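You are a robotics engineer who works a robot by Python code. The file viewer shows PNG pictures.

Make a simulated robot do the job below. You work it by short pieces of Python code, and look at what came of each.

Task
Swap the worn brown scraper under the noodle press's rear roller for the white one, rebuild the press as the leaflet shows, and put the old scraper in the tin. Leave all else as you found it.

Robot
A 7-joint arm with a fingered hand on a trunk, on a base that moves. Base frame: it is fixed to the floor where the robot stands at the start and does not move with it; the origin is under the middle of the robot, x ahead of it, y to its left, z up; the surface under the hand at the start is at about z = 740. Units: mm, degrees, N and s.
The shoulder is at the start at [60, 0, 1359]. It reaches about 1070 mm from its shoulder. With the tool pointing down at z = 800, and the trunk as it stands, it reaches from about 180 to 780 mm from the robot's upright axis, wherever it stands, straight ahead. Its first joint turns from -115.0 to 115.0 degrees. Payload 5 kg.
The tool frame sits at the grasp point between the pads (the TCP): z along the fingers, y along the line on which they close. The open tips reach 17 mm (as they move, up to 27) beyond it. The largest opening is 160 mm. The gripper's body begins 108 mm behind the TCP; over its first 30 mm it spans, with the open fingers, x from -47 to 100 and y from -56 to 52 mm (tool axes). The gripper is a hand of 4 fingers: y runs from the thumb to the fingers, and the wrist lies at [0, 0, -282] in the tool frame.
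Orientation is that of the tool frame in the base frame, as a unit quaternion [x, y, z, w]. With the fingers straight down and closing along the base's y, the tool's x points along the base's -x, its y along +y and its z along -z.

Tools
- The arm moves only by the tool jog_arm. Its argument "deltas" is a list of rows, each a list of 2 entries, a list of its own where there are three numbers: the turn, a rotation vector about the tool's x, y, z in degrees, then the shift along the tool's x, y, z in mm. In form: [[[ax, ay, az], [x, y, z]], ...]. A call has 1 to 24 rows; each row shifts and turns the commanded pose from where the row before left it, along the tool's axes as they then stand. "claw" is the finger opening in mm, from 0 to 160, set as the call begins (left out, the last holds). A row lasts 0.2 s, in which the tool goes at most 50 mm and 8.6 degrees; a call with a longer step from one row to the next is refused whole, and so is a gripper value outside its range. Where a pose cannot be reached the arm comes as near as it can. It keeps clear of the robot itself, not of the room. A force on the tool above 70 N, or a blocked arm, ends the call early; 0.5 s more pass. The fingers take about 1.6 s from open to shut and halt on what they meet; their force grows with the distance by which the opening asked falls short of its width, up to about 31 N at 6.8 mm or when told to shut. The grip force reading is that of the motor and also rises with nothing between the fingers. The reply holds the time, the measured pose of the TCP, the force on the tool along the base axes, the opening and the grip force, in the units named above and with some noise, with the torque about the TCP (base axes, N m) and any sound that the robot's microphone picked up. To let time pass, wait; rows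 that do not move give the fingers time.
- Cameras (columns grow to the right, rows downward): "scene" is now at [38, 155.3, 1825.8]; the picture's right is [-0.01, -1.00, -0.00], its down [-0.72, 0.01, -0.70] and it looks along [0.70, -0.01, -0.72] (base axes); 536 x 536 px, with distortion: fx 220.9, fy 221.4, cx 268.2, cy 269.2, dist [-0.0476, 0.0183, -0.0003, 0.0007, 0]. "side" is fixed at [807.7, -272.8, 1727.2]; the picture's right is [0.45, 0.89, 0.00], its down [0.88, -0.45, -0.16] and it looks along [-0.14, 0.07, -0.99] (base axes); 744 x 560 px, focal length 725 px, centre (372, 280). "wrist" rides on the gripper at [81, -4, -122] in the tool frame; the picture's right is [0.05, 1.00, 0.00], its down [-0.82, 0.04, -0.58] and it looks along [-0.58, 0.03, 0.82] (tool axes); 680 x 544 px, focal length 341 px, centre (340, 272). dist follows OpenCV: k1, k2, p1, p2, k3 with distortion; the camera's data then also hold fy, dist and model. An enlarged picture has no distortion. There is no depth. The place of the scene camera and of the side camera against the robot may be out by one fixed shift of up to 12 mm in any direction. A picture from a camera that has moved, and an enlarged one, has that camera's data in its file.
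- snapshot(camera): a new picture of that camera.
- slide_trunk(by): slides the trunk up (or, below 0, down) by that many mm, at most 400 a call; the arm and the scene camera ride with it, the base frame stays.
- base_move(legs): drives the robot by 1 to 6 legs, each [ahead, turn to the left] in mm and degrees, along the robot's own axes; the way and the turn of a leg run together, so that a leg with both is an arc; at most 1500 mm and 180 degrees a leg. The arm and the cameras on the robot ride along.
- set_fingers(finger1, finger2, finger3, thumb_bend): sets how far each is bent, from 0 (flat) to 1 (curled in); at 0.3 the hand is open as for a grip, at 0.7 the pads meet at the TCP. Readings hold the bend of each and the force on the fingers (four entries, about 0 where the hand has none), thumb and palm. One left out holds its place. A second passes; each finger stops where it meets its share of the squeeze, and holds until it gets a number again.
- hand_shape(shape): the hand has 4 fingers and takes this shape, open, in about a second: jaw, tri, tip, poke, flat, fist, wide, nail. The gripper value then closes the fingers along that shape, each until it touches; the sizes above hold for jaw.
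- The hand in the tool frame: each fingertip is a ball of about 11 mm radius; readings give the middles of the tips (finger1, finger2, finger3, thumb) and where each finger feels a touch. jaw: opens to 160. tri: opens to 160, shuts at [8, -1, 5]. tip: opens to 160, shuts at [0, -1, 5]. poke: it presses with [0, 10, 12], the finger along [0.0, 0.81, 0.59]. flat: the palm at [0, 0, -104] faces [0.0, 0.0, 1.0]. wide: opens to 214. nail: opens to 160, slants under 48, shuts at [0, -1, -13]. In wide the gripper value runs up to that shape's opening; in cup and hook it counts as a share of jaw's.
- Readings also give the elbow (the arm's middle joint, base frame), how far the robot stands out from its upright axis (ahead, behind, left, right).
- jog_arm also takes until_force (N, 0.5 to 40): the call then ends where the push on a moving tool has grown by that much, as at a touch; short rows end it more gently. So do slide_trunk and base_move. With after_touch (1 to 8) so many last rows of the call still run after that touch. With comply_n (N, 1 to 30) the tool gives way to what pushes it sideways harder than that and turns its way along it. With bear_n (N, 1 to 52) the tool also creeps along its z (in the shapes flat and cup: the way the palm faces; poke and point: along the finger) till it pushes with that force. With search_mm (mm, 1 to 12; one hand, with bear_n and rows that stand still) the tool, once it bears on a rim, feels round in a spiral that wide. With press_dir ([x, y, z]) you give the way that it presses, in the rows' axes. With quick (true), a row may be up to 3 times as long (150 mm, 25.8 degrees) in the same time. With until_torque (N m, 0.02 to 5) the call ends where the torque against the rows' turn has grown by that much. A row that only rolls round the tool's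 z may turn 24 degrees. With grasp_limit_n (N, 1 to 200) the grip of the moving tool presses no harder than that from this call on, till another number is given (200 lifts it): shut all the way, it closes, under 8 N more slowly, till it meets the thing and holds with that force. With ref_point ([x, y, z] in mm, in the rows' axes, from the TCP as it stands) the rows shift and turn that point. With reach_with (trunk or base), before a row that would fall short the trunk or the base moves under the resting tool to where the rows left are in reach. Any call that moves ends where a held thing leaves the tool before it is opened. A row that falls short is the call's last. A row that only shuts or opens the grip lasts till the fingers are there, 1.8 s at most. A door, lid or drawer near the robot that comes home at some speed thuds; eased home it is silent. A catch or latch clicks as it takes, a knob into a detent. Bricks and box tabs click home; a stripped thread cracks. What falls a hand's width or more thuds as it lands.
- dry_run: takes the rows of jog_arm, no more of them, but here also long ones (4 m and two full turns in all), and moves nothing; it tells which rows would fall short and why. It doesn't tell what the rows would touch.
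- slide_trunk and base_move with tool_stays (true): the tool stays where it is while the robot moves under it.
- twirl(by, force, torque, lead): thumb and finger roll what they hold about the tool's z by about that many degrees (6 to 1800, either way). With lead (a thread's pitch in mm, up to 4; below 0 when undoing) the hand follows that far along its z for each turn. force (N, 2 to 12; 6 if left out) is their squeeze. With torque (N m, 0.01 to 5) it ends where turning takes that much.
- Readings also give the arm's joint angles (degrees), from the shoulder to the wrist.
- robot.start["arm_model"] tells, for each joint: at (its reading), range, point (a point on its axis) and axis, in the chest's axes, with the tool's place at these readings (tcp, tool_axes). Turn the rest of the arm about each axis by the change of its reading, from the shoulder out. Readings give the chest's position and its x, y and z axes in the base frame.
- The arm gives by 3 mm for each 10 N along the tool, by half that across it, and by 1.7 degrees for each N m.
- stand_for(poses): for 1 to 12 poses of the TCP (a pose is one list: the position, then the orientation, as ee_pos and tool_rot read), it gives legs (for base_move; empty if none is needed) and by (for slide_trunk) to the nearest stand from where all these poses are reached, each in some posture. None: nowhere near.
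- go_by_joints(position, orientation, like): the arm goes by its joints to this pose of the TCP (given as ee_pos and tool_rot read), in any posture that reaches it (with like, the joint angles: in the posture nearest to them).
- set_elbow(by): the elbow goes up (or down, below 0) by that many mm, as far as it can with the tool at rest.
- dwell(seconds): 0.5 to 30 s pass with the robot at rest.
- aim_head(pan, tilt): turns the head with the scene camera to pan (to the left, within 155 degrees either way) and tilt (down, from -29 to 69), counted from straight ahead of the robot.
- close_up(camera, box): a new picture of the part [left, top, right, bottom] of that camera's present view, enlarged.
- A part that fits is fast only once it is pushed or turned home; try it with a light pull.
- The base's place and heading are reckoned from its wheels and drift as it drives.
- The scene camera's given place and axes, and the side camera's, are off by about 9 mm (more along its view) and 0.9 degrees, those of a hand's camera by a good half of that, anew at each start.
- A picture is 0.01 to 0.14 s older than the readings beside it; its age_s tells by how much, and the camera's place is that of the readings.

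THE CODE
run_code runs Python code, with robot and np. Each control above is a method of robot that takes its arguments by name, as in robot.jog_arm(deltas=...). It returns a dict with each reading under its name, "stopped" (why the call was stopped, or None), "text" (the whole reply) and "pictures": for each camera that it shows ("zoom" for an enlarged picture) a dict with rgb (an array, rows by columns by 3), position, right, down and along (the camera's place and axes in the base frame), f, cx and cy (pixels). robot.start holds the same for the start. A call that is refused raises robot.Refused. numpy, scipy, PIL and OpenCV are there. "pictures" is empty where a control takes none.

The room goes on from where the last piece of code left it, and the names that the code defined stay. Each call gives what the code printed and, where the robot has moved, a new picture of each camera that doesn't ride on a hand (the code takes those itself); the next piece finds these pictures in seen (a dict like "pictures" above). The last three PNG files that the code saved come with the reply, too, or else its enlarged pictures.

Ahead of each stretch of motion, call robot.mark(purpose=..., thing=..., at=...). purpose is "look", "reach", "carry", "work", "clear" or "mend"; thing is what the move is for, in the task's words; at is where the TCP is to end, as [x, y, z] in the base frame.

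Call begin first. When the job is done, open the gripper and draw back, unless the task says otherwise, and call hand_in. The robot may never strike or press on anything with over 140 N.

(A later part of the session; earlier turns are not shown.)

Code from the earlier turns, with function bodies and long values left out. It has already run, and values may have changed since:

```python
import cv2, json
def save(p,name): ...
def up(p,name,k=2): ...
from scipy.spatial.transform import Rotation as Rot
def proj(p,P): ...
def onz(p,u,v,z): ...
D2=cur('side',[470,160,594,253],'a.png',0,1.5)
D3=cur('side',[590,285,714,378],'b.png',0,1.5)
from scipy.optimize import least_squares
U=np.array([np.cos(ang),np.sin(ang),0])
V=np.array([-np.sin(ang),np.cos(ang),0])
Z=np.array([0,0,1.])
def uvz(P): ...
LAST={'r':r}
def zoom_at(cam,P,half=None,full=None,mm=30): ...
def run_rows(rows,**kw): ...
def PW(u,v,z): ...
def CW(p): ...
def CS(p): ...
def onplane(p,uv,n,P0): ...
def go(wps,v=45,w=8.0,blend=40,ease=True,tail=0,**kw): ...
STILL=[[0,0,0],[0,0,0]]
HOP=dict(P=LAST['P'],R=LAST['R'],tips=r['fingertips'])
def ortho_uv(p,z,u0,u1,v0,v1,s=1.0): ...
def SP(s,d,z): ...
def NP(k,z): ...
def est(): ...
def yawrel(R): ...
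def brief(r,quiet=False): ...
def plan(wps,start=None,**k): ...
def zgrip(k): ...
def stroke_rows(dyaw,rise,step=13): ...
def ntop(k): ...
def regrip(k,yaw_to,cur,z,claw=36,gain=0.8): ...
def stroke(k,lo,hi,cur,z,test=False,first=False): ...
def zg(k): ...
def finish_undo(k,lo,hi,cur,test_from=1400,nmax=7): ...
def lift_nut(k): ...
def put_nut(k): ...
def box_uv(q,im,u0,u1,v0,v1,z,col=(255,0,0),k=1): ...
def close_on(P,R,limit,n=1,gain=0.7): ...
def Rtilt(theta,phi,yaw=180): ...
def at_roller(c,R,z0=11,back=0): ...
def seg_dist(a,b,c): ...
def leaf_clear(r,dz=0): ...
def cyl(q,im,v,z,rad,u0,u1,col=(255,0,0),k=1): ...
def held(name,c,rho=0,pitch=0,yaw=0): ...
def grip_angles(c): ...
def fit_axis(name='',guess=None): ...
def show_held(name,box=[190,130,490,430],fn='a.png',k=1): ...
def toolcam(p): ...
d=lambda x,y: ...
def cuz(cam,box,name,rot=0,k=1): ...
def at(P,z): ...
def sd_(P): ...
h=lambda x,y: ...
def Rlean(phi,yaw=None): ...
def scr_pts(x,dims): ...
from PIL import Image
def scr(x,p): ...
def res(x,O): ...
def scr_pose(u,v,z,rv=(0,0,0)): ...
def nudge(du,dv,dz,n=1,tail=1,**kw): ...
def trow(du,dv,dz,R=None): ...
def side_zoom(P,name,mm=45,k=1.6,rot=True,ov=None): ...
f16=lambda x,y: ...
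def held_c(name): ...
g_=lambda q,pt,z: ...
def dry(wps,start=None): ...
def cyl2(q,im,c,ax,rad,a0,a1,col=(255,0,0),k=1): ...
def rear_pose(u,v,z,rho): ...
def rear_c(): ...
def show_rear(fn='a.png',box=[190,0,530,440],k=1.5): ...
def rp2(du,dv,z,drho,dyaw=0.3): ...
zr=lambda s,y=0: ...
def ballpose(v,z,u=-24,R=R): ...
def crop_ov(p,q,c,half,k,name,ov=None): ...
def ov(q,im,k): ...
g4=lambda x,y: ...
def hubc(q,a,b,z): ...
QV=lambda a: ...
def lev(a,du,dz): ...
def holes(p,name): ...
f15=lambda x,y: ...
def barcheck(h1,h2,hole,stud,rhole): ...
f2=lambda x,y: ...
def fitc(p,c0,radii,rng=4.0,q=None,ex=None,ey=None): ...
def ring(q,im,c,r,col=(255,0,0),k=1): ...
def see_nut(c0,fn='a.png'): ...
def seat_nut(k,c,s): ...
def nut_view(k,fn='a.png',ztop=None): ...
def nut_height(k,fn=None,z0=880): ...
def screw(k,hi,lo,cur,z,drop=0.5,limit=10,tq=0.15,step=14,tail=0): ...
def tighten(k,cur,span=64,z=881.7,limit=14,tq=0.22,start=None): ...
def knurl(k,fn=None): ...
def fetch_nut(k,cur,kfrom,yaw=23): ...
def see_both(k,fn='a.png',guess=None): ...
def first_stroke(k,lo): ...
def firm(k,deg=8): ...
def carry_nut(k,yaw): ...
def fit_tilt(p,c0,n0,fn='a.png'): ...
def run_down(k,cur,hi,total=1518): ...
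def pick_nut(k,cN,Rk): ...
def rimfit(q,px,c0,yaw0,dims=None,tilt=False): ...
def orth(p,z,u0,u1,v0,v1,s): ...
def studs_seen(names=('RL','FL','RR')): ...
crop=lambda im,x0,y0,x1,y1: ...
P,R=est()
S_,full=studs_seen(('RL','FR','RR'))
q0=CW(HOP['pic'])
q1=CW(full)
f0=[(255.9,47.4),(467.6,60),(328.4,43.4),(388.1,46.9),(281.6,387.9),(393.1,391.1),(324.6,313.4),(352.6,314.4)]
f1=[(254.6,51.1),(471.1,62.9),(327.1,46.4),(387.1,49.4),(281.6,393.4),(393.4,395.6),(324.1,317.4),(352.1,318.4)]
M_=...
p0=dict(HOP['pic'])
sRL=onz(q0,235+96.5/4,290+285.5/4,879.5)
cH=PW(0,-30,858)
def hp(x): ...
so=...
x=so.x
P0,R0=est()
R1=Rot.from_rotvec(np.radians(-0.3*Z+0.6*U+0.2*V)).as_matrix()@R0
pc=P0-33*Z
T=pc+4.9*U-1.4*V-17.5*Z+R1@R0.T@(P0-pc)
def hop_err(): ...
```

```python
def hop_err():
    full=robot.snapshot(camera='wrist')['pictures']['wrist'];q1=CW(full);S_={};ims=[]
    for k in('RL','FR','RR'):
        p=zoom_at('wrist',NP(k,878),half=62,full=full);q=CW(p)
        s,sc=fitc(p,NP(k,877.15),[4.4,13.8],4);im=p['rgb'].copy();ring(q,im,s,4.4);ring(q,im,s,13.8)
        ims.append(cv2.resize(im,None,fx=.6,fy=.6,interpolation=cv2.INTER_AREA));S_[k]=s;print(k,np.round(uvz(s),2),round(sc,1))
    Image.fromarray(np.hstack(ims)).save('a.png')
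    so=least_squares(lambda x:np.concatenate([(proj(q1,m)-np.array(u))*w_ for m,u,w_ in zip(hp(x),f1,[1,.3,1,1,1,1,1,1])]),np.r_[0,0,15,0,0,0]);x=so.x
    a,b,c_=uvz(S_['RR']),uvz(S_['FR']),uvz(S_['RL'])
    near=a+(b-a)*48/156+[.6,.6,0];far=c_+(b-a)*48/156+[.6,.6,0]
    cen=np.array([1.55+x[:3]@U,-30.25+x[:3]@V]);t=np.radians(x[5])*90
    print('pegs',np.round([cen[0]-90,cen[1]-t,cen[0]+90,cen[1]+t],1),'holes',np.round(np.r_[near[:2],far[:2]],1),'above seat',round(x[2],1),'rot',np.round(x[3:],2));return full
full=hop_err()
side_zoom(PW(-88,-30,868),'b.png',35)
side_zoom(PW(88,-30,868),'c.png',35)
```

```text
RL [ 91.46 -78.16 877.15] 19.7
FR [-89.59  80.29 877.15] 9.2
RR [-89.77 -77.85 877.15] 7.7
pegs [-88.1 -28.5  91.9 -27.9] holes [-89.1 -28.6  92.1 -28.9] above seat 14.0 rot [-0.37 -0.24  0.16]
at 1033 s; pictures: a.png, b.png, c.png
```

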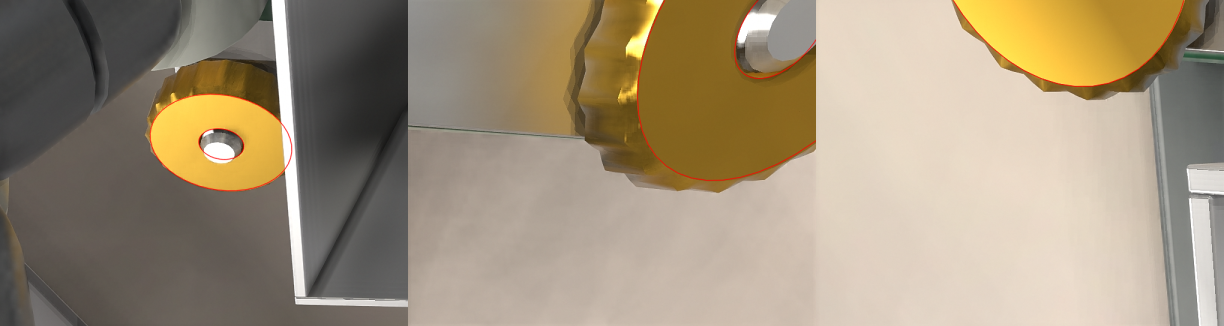

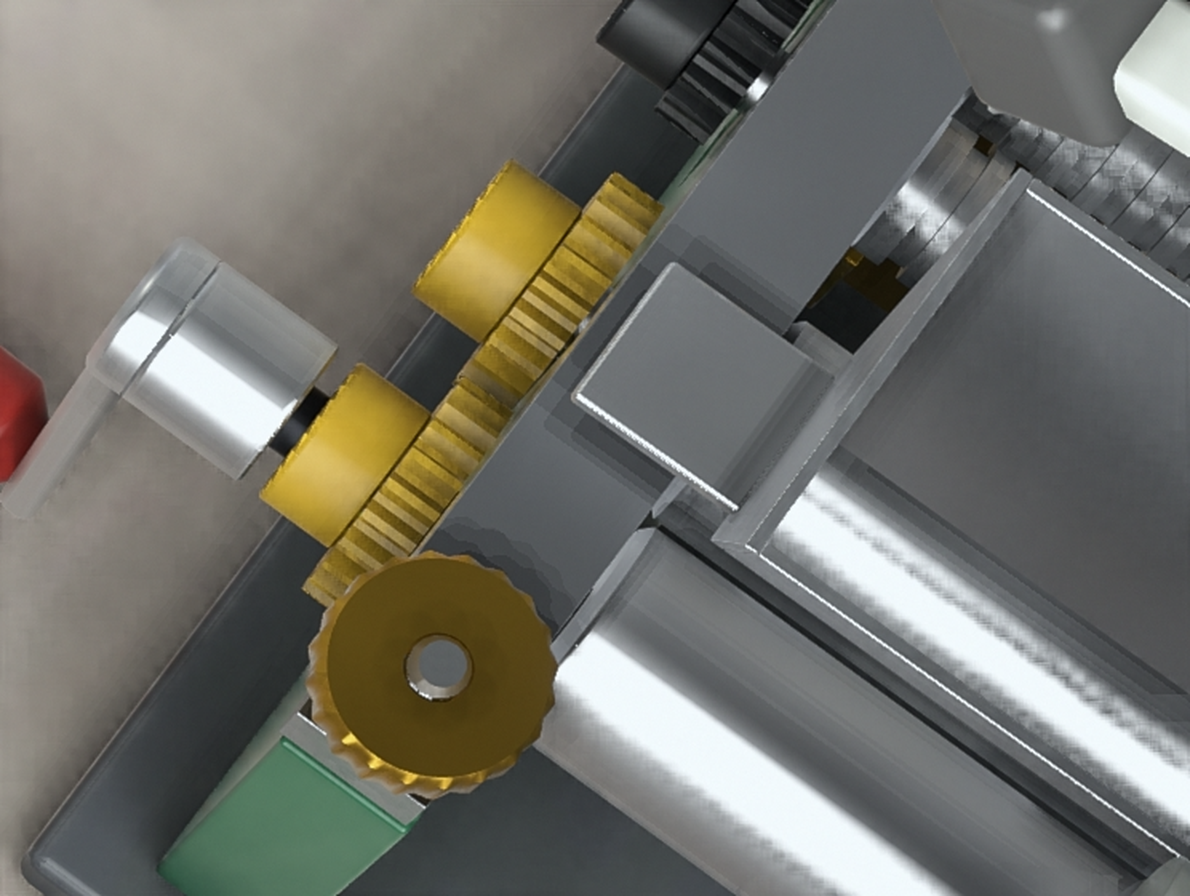

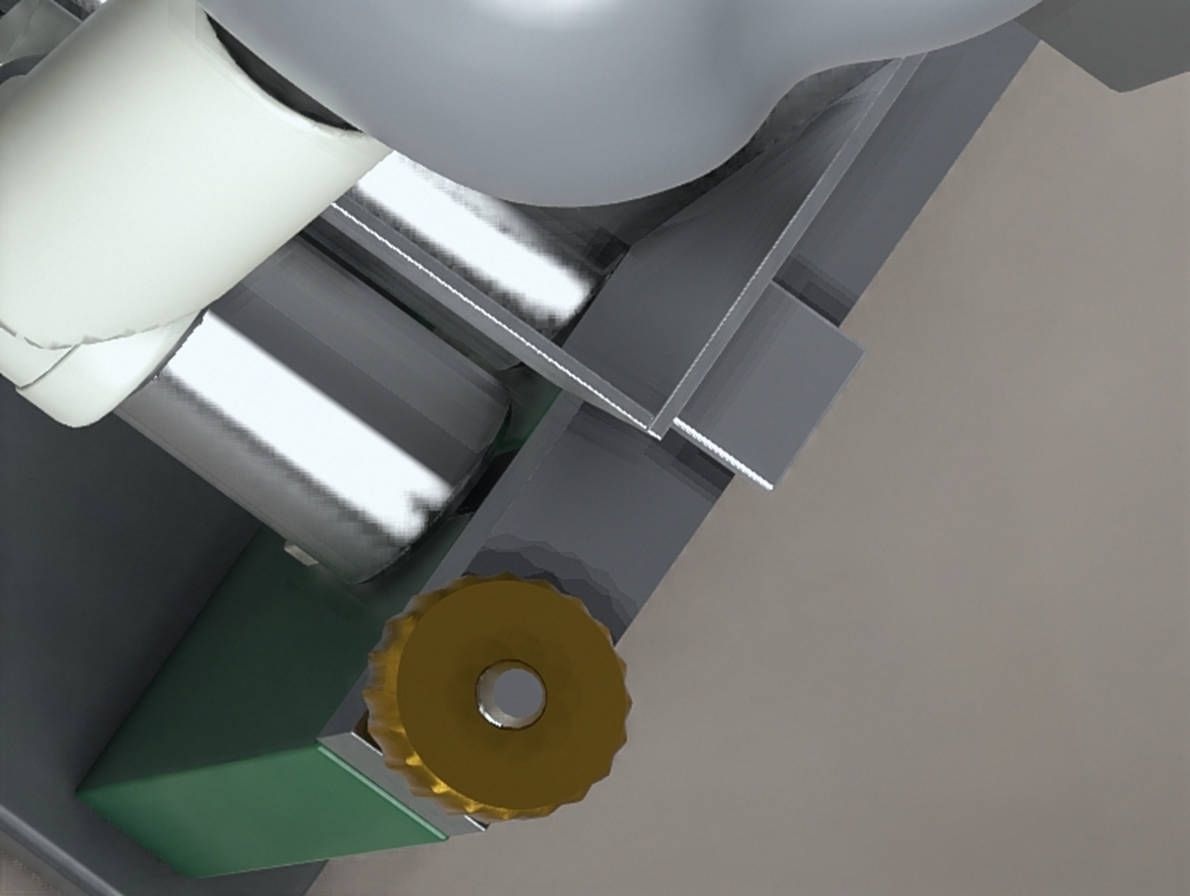

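```python
P0,R0=est()
robot.mark(purpose='carry',thing='hopper',at=(P0-14.5*Z).tolist())
row0=trow(-0.6,-0.5,-1.5,R0);row0[0]=[0,0,0.3]
r=brief(robot.jog_arm(deltas=[row0]+[trow(0,0,-2,R0)]*9,until_force=5))
full=hop_err();save(full,'b.png')
```

```text
t 1035.8 uvz [  2.7 -29.1 889.4] yaw -0.4 zdir [-0.   0.2] F [-0.1 -0.  -1. ] M [-0.    0.02 -0.01] gap 34.8 grip 13.7 ff [2.6, 3.4, 2.7, 0.0, 8.5] q7 -136.1 STOP stopped in row 10: the force on the tool changed by as much as was ask
RL [ 90.46 -78.29 877.15] 19.0
FR [-86.71  75.6  877.15] 4.5
RR [-88.03 -77.85 877.15] 7.7
pegs [-86.8 -29.1  93.2 -30.2] holes [-87.  -30.   91.5 -30.5] above seat -2.2 rot [-0.52 -0.23 -0.34]
at 1036 s; pictures: scene, side, a.png, b.png
```

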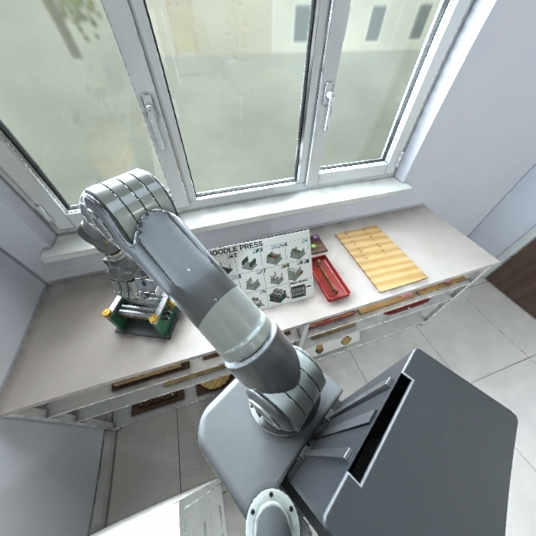

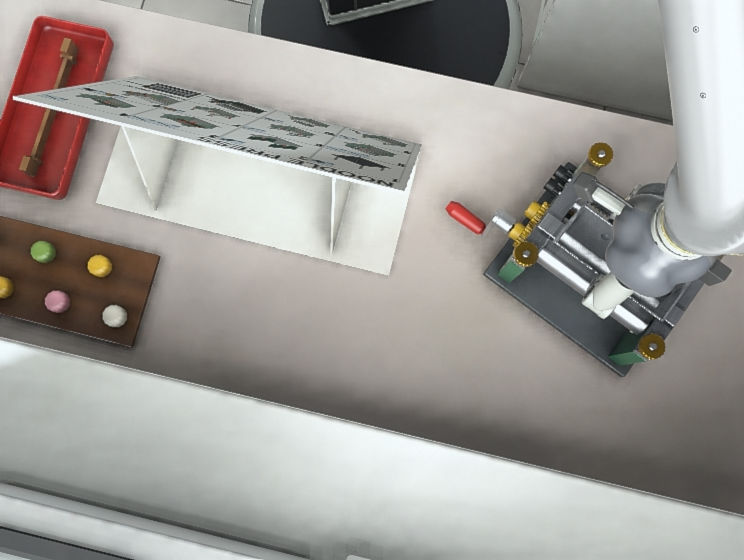

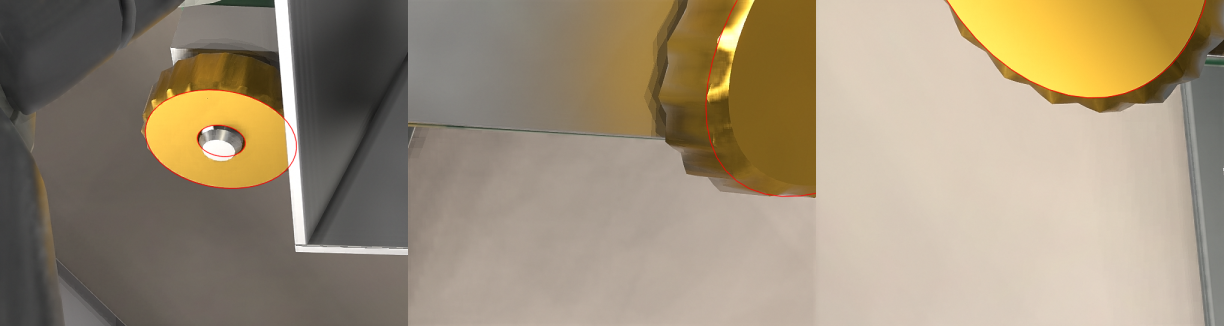

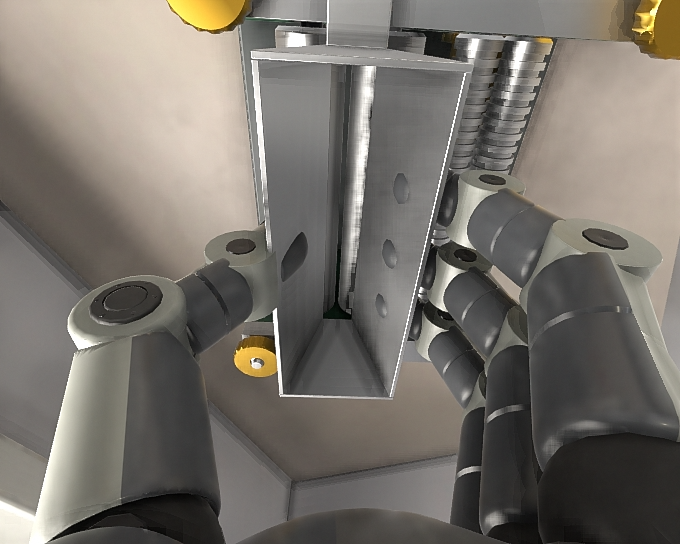

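```python
rows_=[]
for pre,(u0,u1) in ((D2,(-125,-55)),(D3,(55,125))):
    now=CS(zoom_at('side',PW((u0+u1)/2,-40,866),mm=55))
    rows_.append(np.hstack([ortho_uv(p,866.5,u0,u1,-95,5,0.2) for p in (CS(pre),now)]))
Image.fromarray(np.hstack(rows_)).save('a.png')
up(zoom_at('scene',PW(0,-30,870),half=40),'b.png',2)
```

```text
at 1036 s; pictures: a.png, b.png
```

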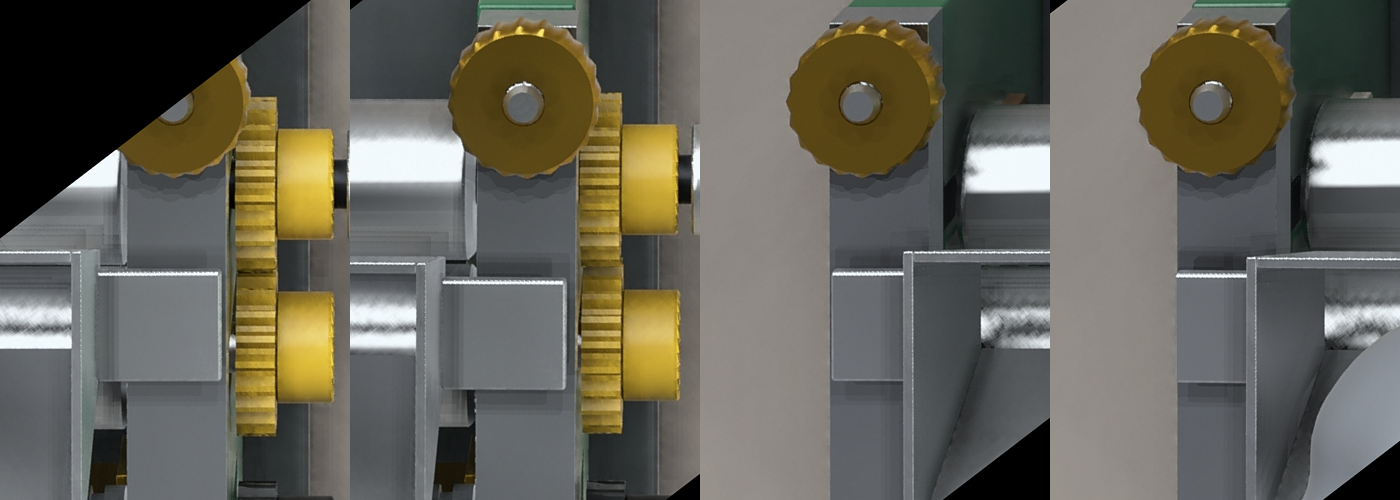

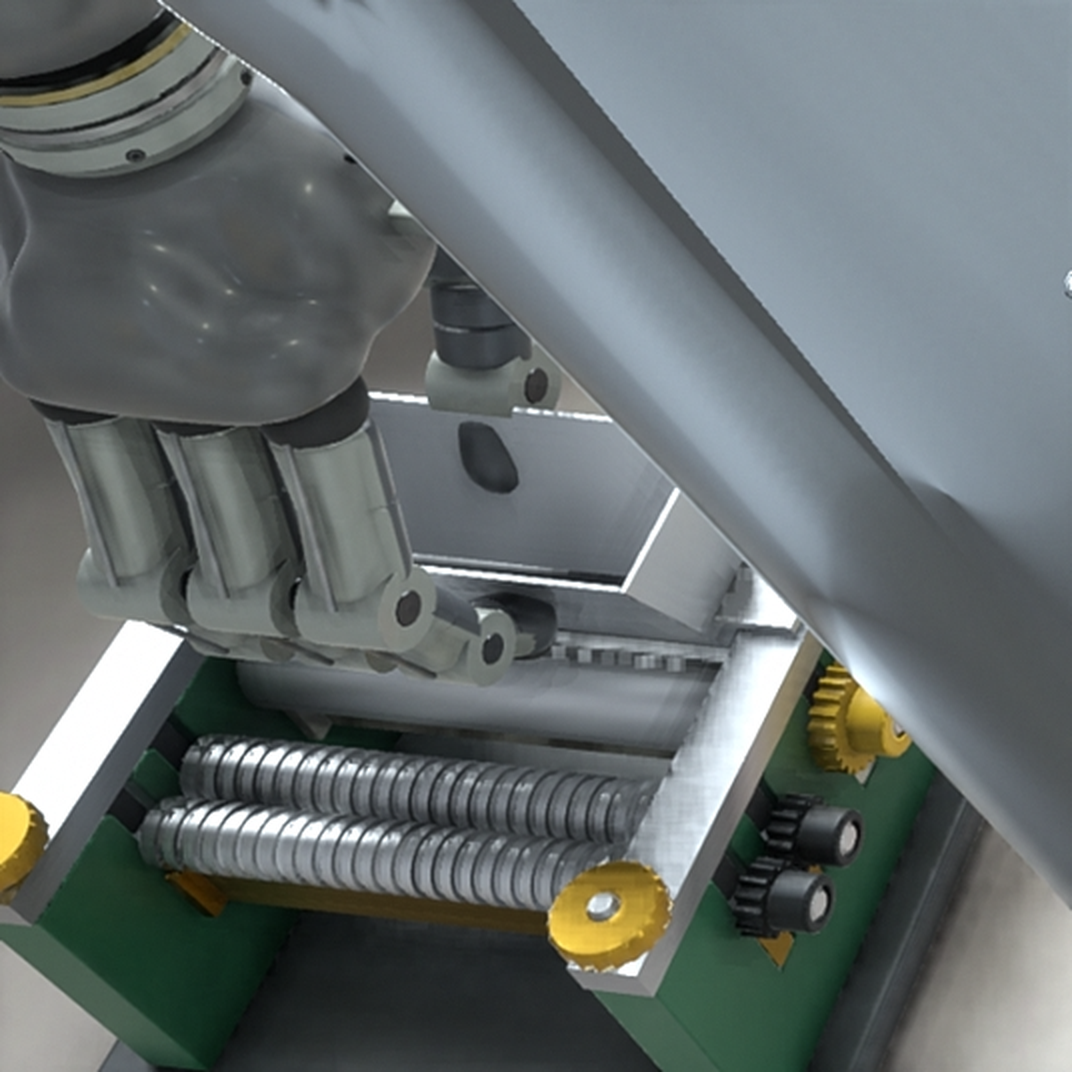

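```python
P0,R0=est()
END=PW(20,170,1020)
wps=[(at(P0,950),R0),(END,R0)]
d_=dry(wps)
robot.mark(purpose='clear',thing='hopper',at=END.tolist())
r=brief(run_rows([STILL]*3+plan(wps,v=30,blend=25),claw=84))
side_zoom(PW(-20,0,850),'a.png',190)
Wl=robot.snapshot(camera='wrist')['pictures']['wrist'];save(Wl,'b.png')
side_zoom(SP(-470,130,760),'c.png',170)
```

```text
every row is in reach
fingertips at the last pose, as now bent (base frame): [[697.0, 245.0, 1015.0], [725.0, 257.0, 1014.0], [752.0, 269.0, 1014.0], [748.0, 206.0, 1016.0]]
t 1040.3 uvz [  19.7  169.7 1020.1] yaw -0.4 zdir [0.  0.1] F [-0.5  0.  -0.6] M [-0.02 -0.01 -0.02] gap 83.4 grip 0.1 ff [0.1, 0.0, 0.0, 0.0, 0.0] q7 -120.4
at 1040 s; pictures: scene, side, a.png, b.png, c.png
```

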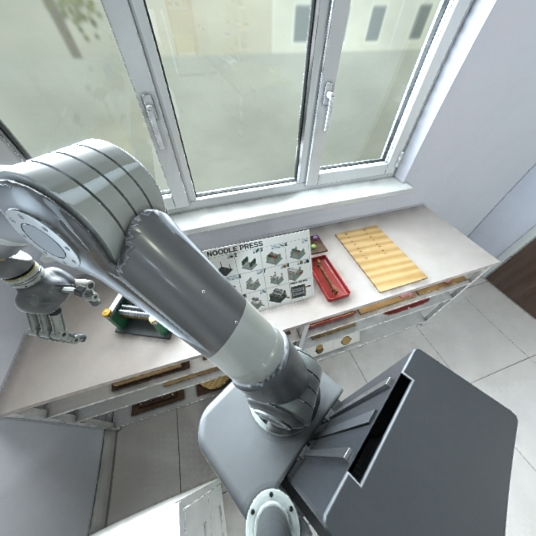

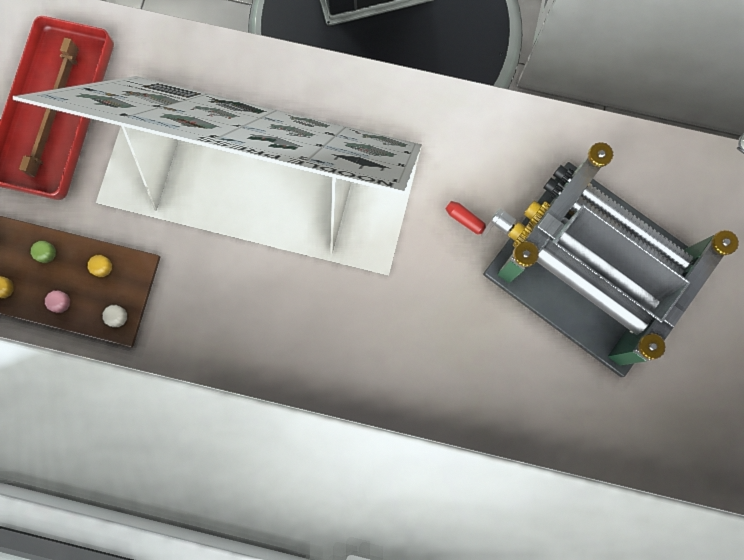

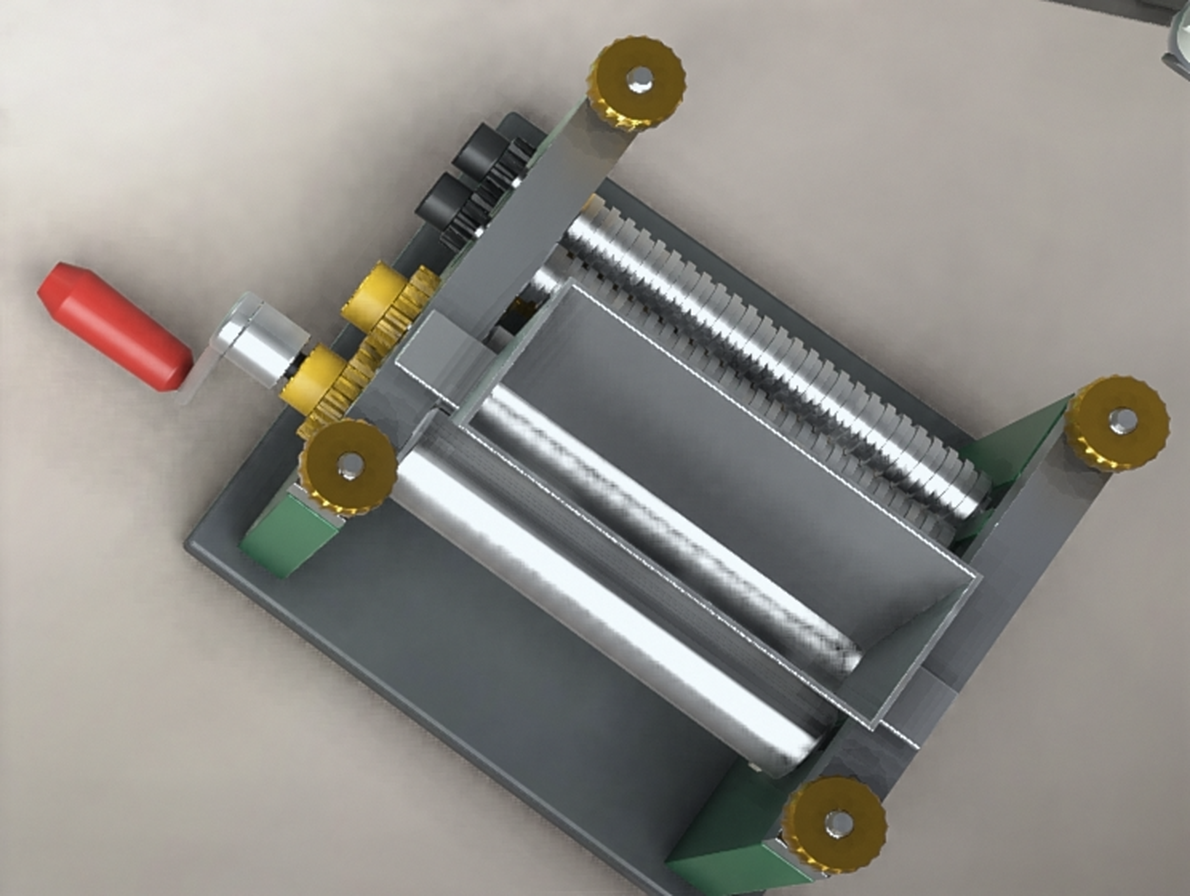

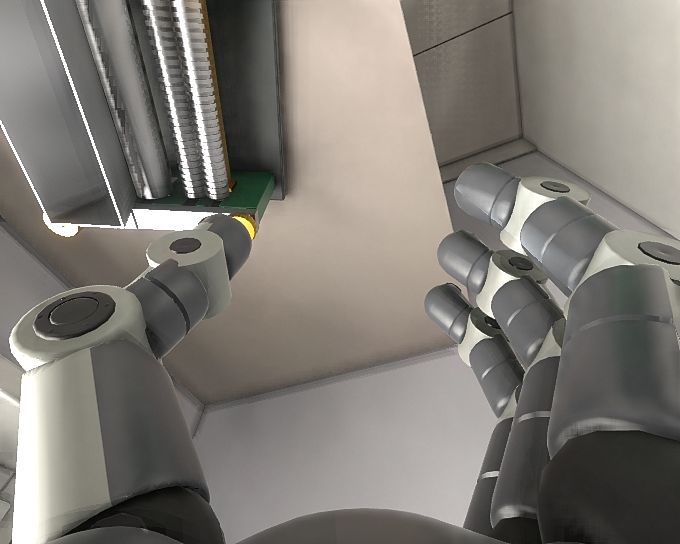

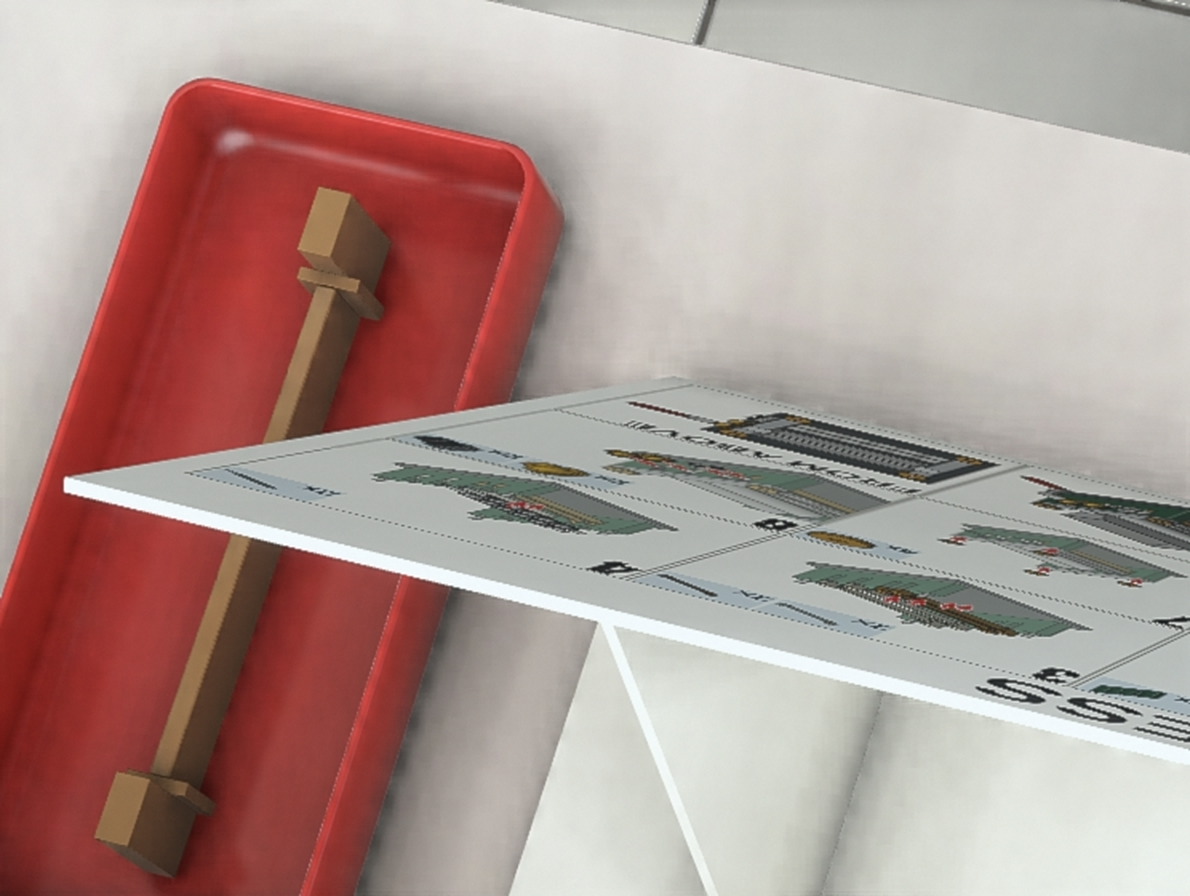

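```python
now=robot.snapshot(camera='side')['pictures']['side']['rgb'];st=robot.start['pictures']['side']['rgb']
df=np.clip(np.abs(now.astype(int)-st.astype(int)).max(2)*3,0,255).astype('u1')
Image.fromarray(np.vstack([np.hstack([st,now]),np.hstack([np.dstack([df]*3),(st//2+now//2)])])).save('a.png')
rows_=[]
for pre,(u0,u1) in ((D2,(-125,-55)),(D3,(55,125))):
    nw=CS(zoom_at('side',PW((u0+u1)/2,-40,866),mm=55))
    rows_.append(np.hstack([ortho_uv(p,866.5,u0,u1,-95,5,0.2) for p in (CS(pre),nw)]))
Image.fromarray(np.hstack(rows_)).save('b.png')
up(zoom_at('wrist',PW(70,-25,860),half=90),'c.png',1.5) if False else Image.fromarray(zoom_at('wrist',PW(70,-25,860),half=90)['rgb']).resize((1020,816),Image.LANCZOS).save('c.png')
print(LAST['r'].get('stops so far'))
```

```text
1
at 1040 s; pictures: a.png, b.png, c.png
```

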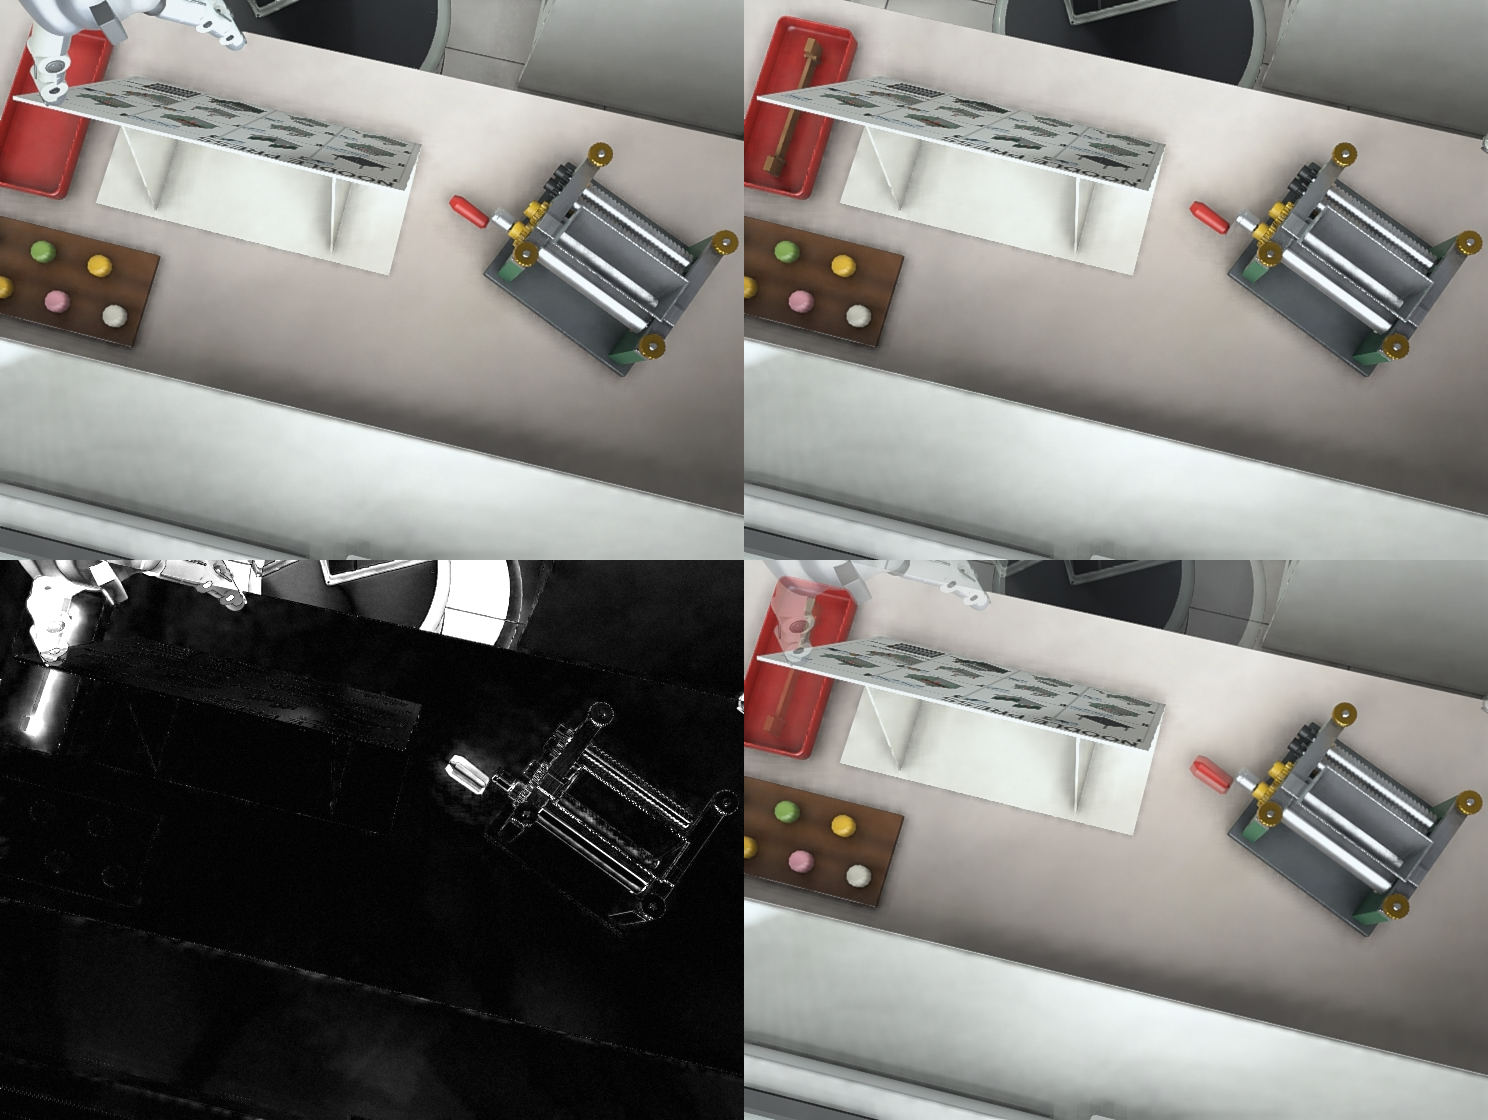

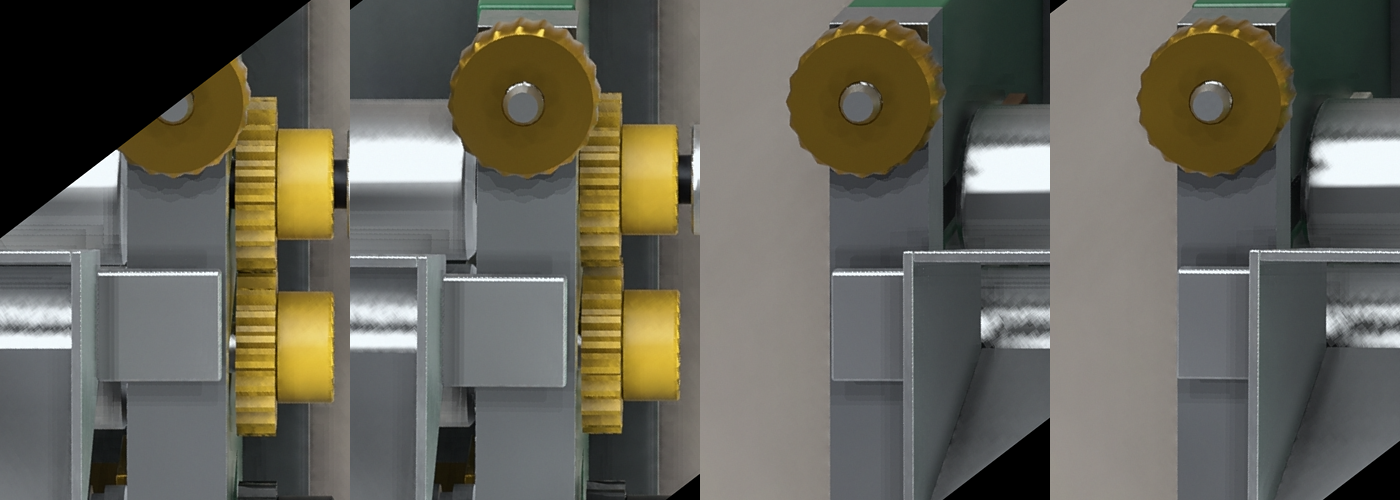

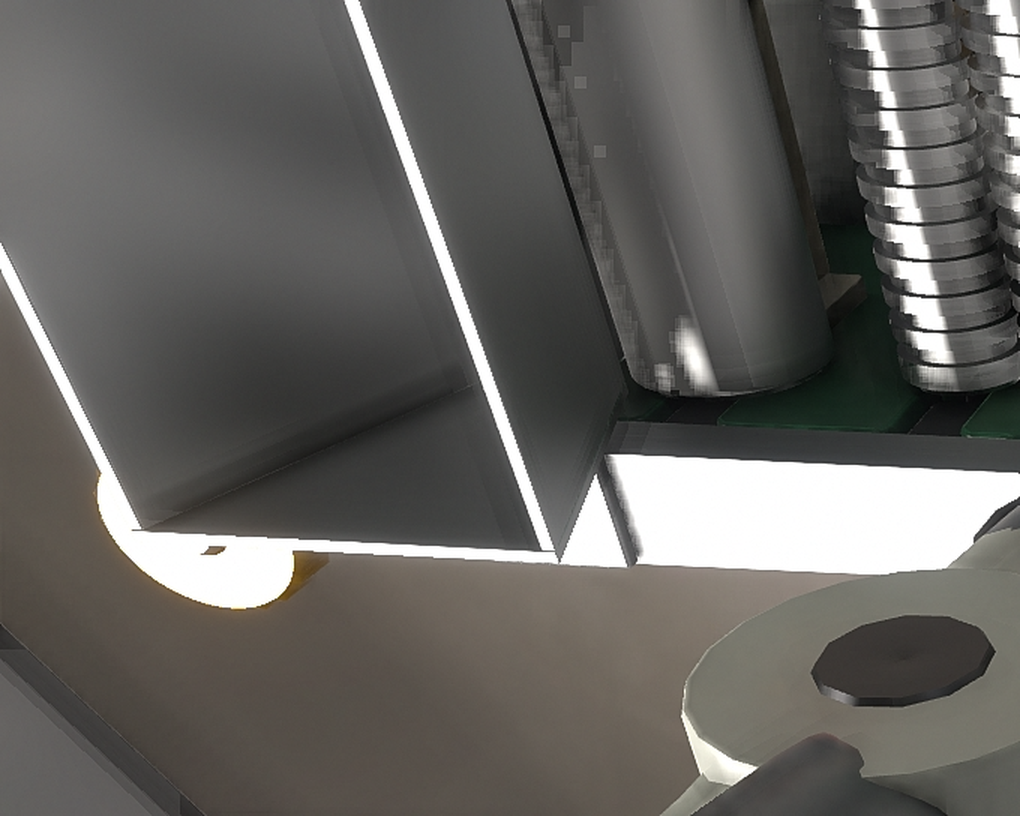

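Request:
hand_in()

```text
Handed in.
```

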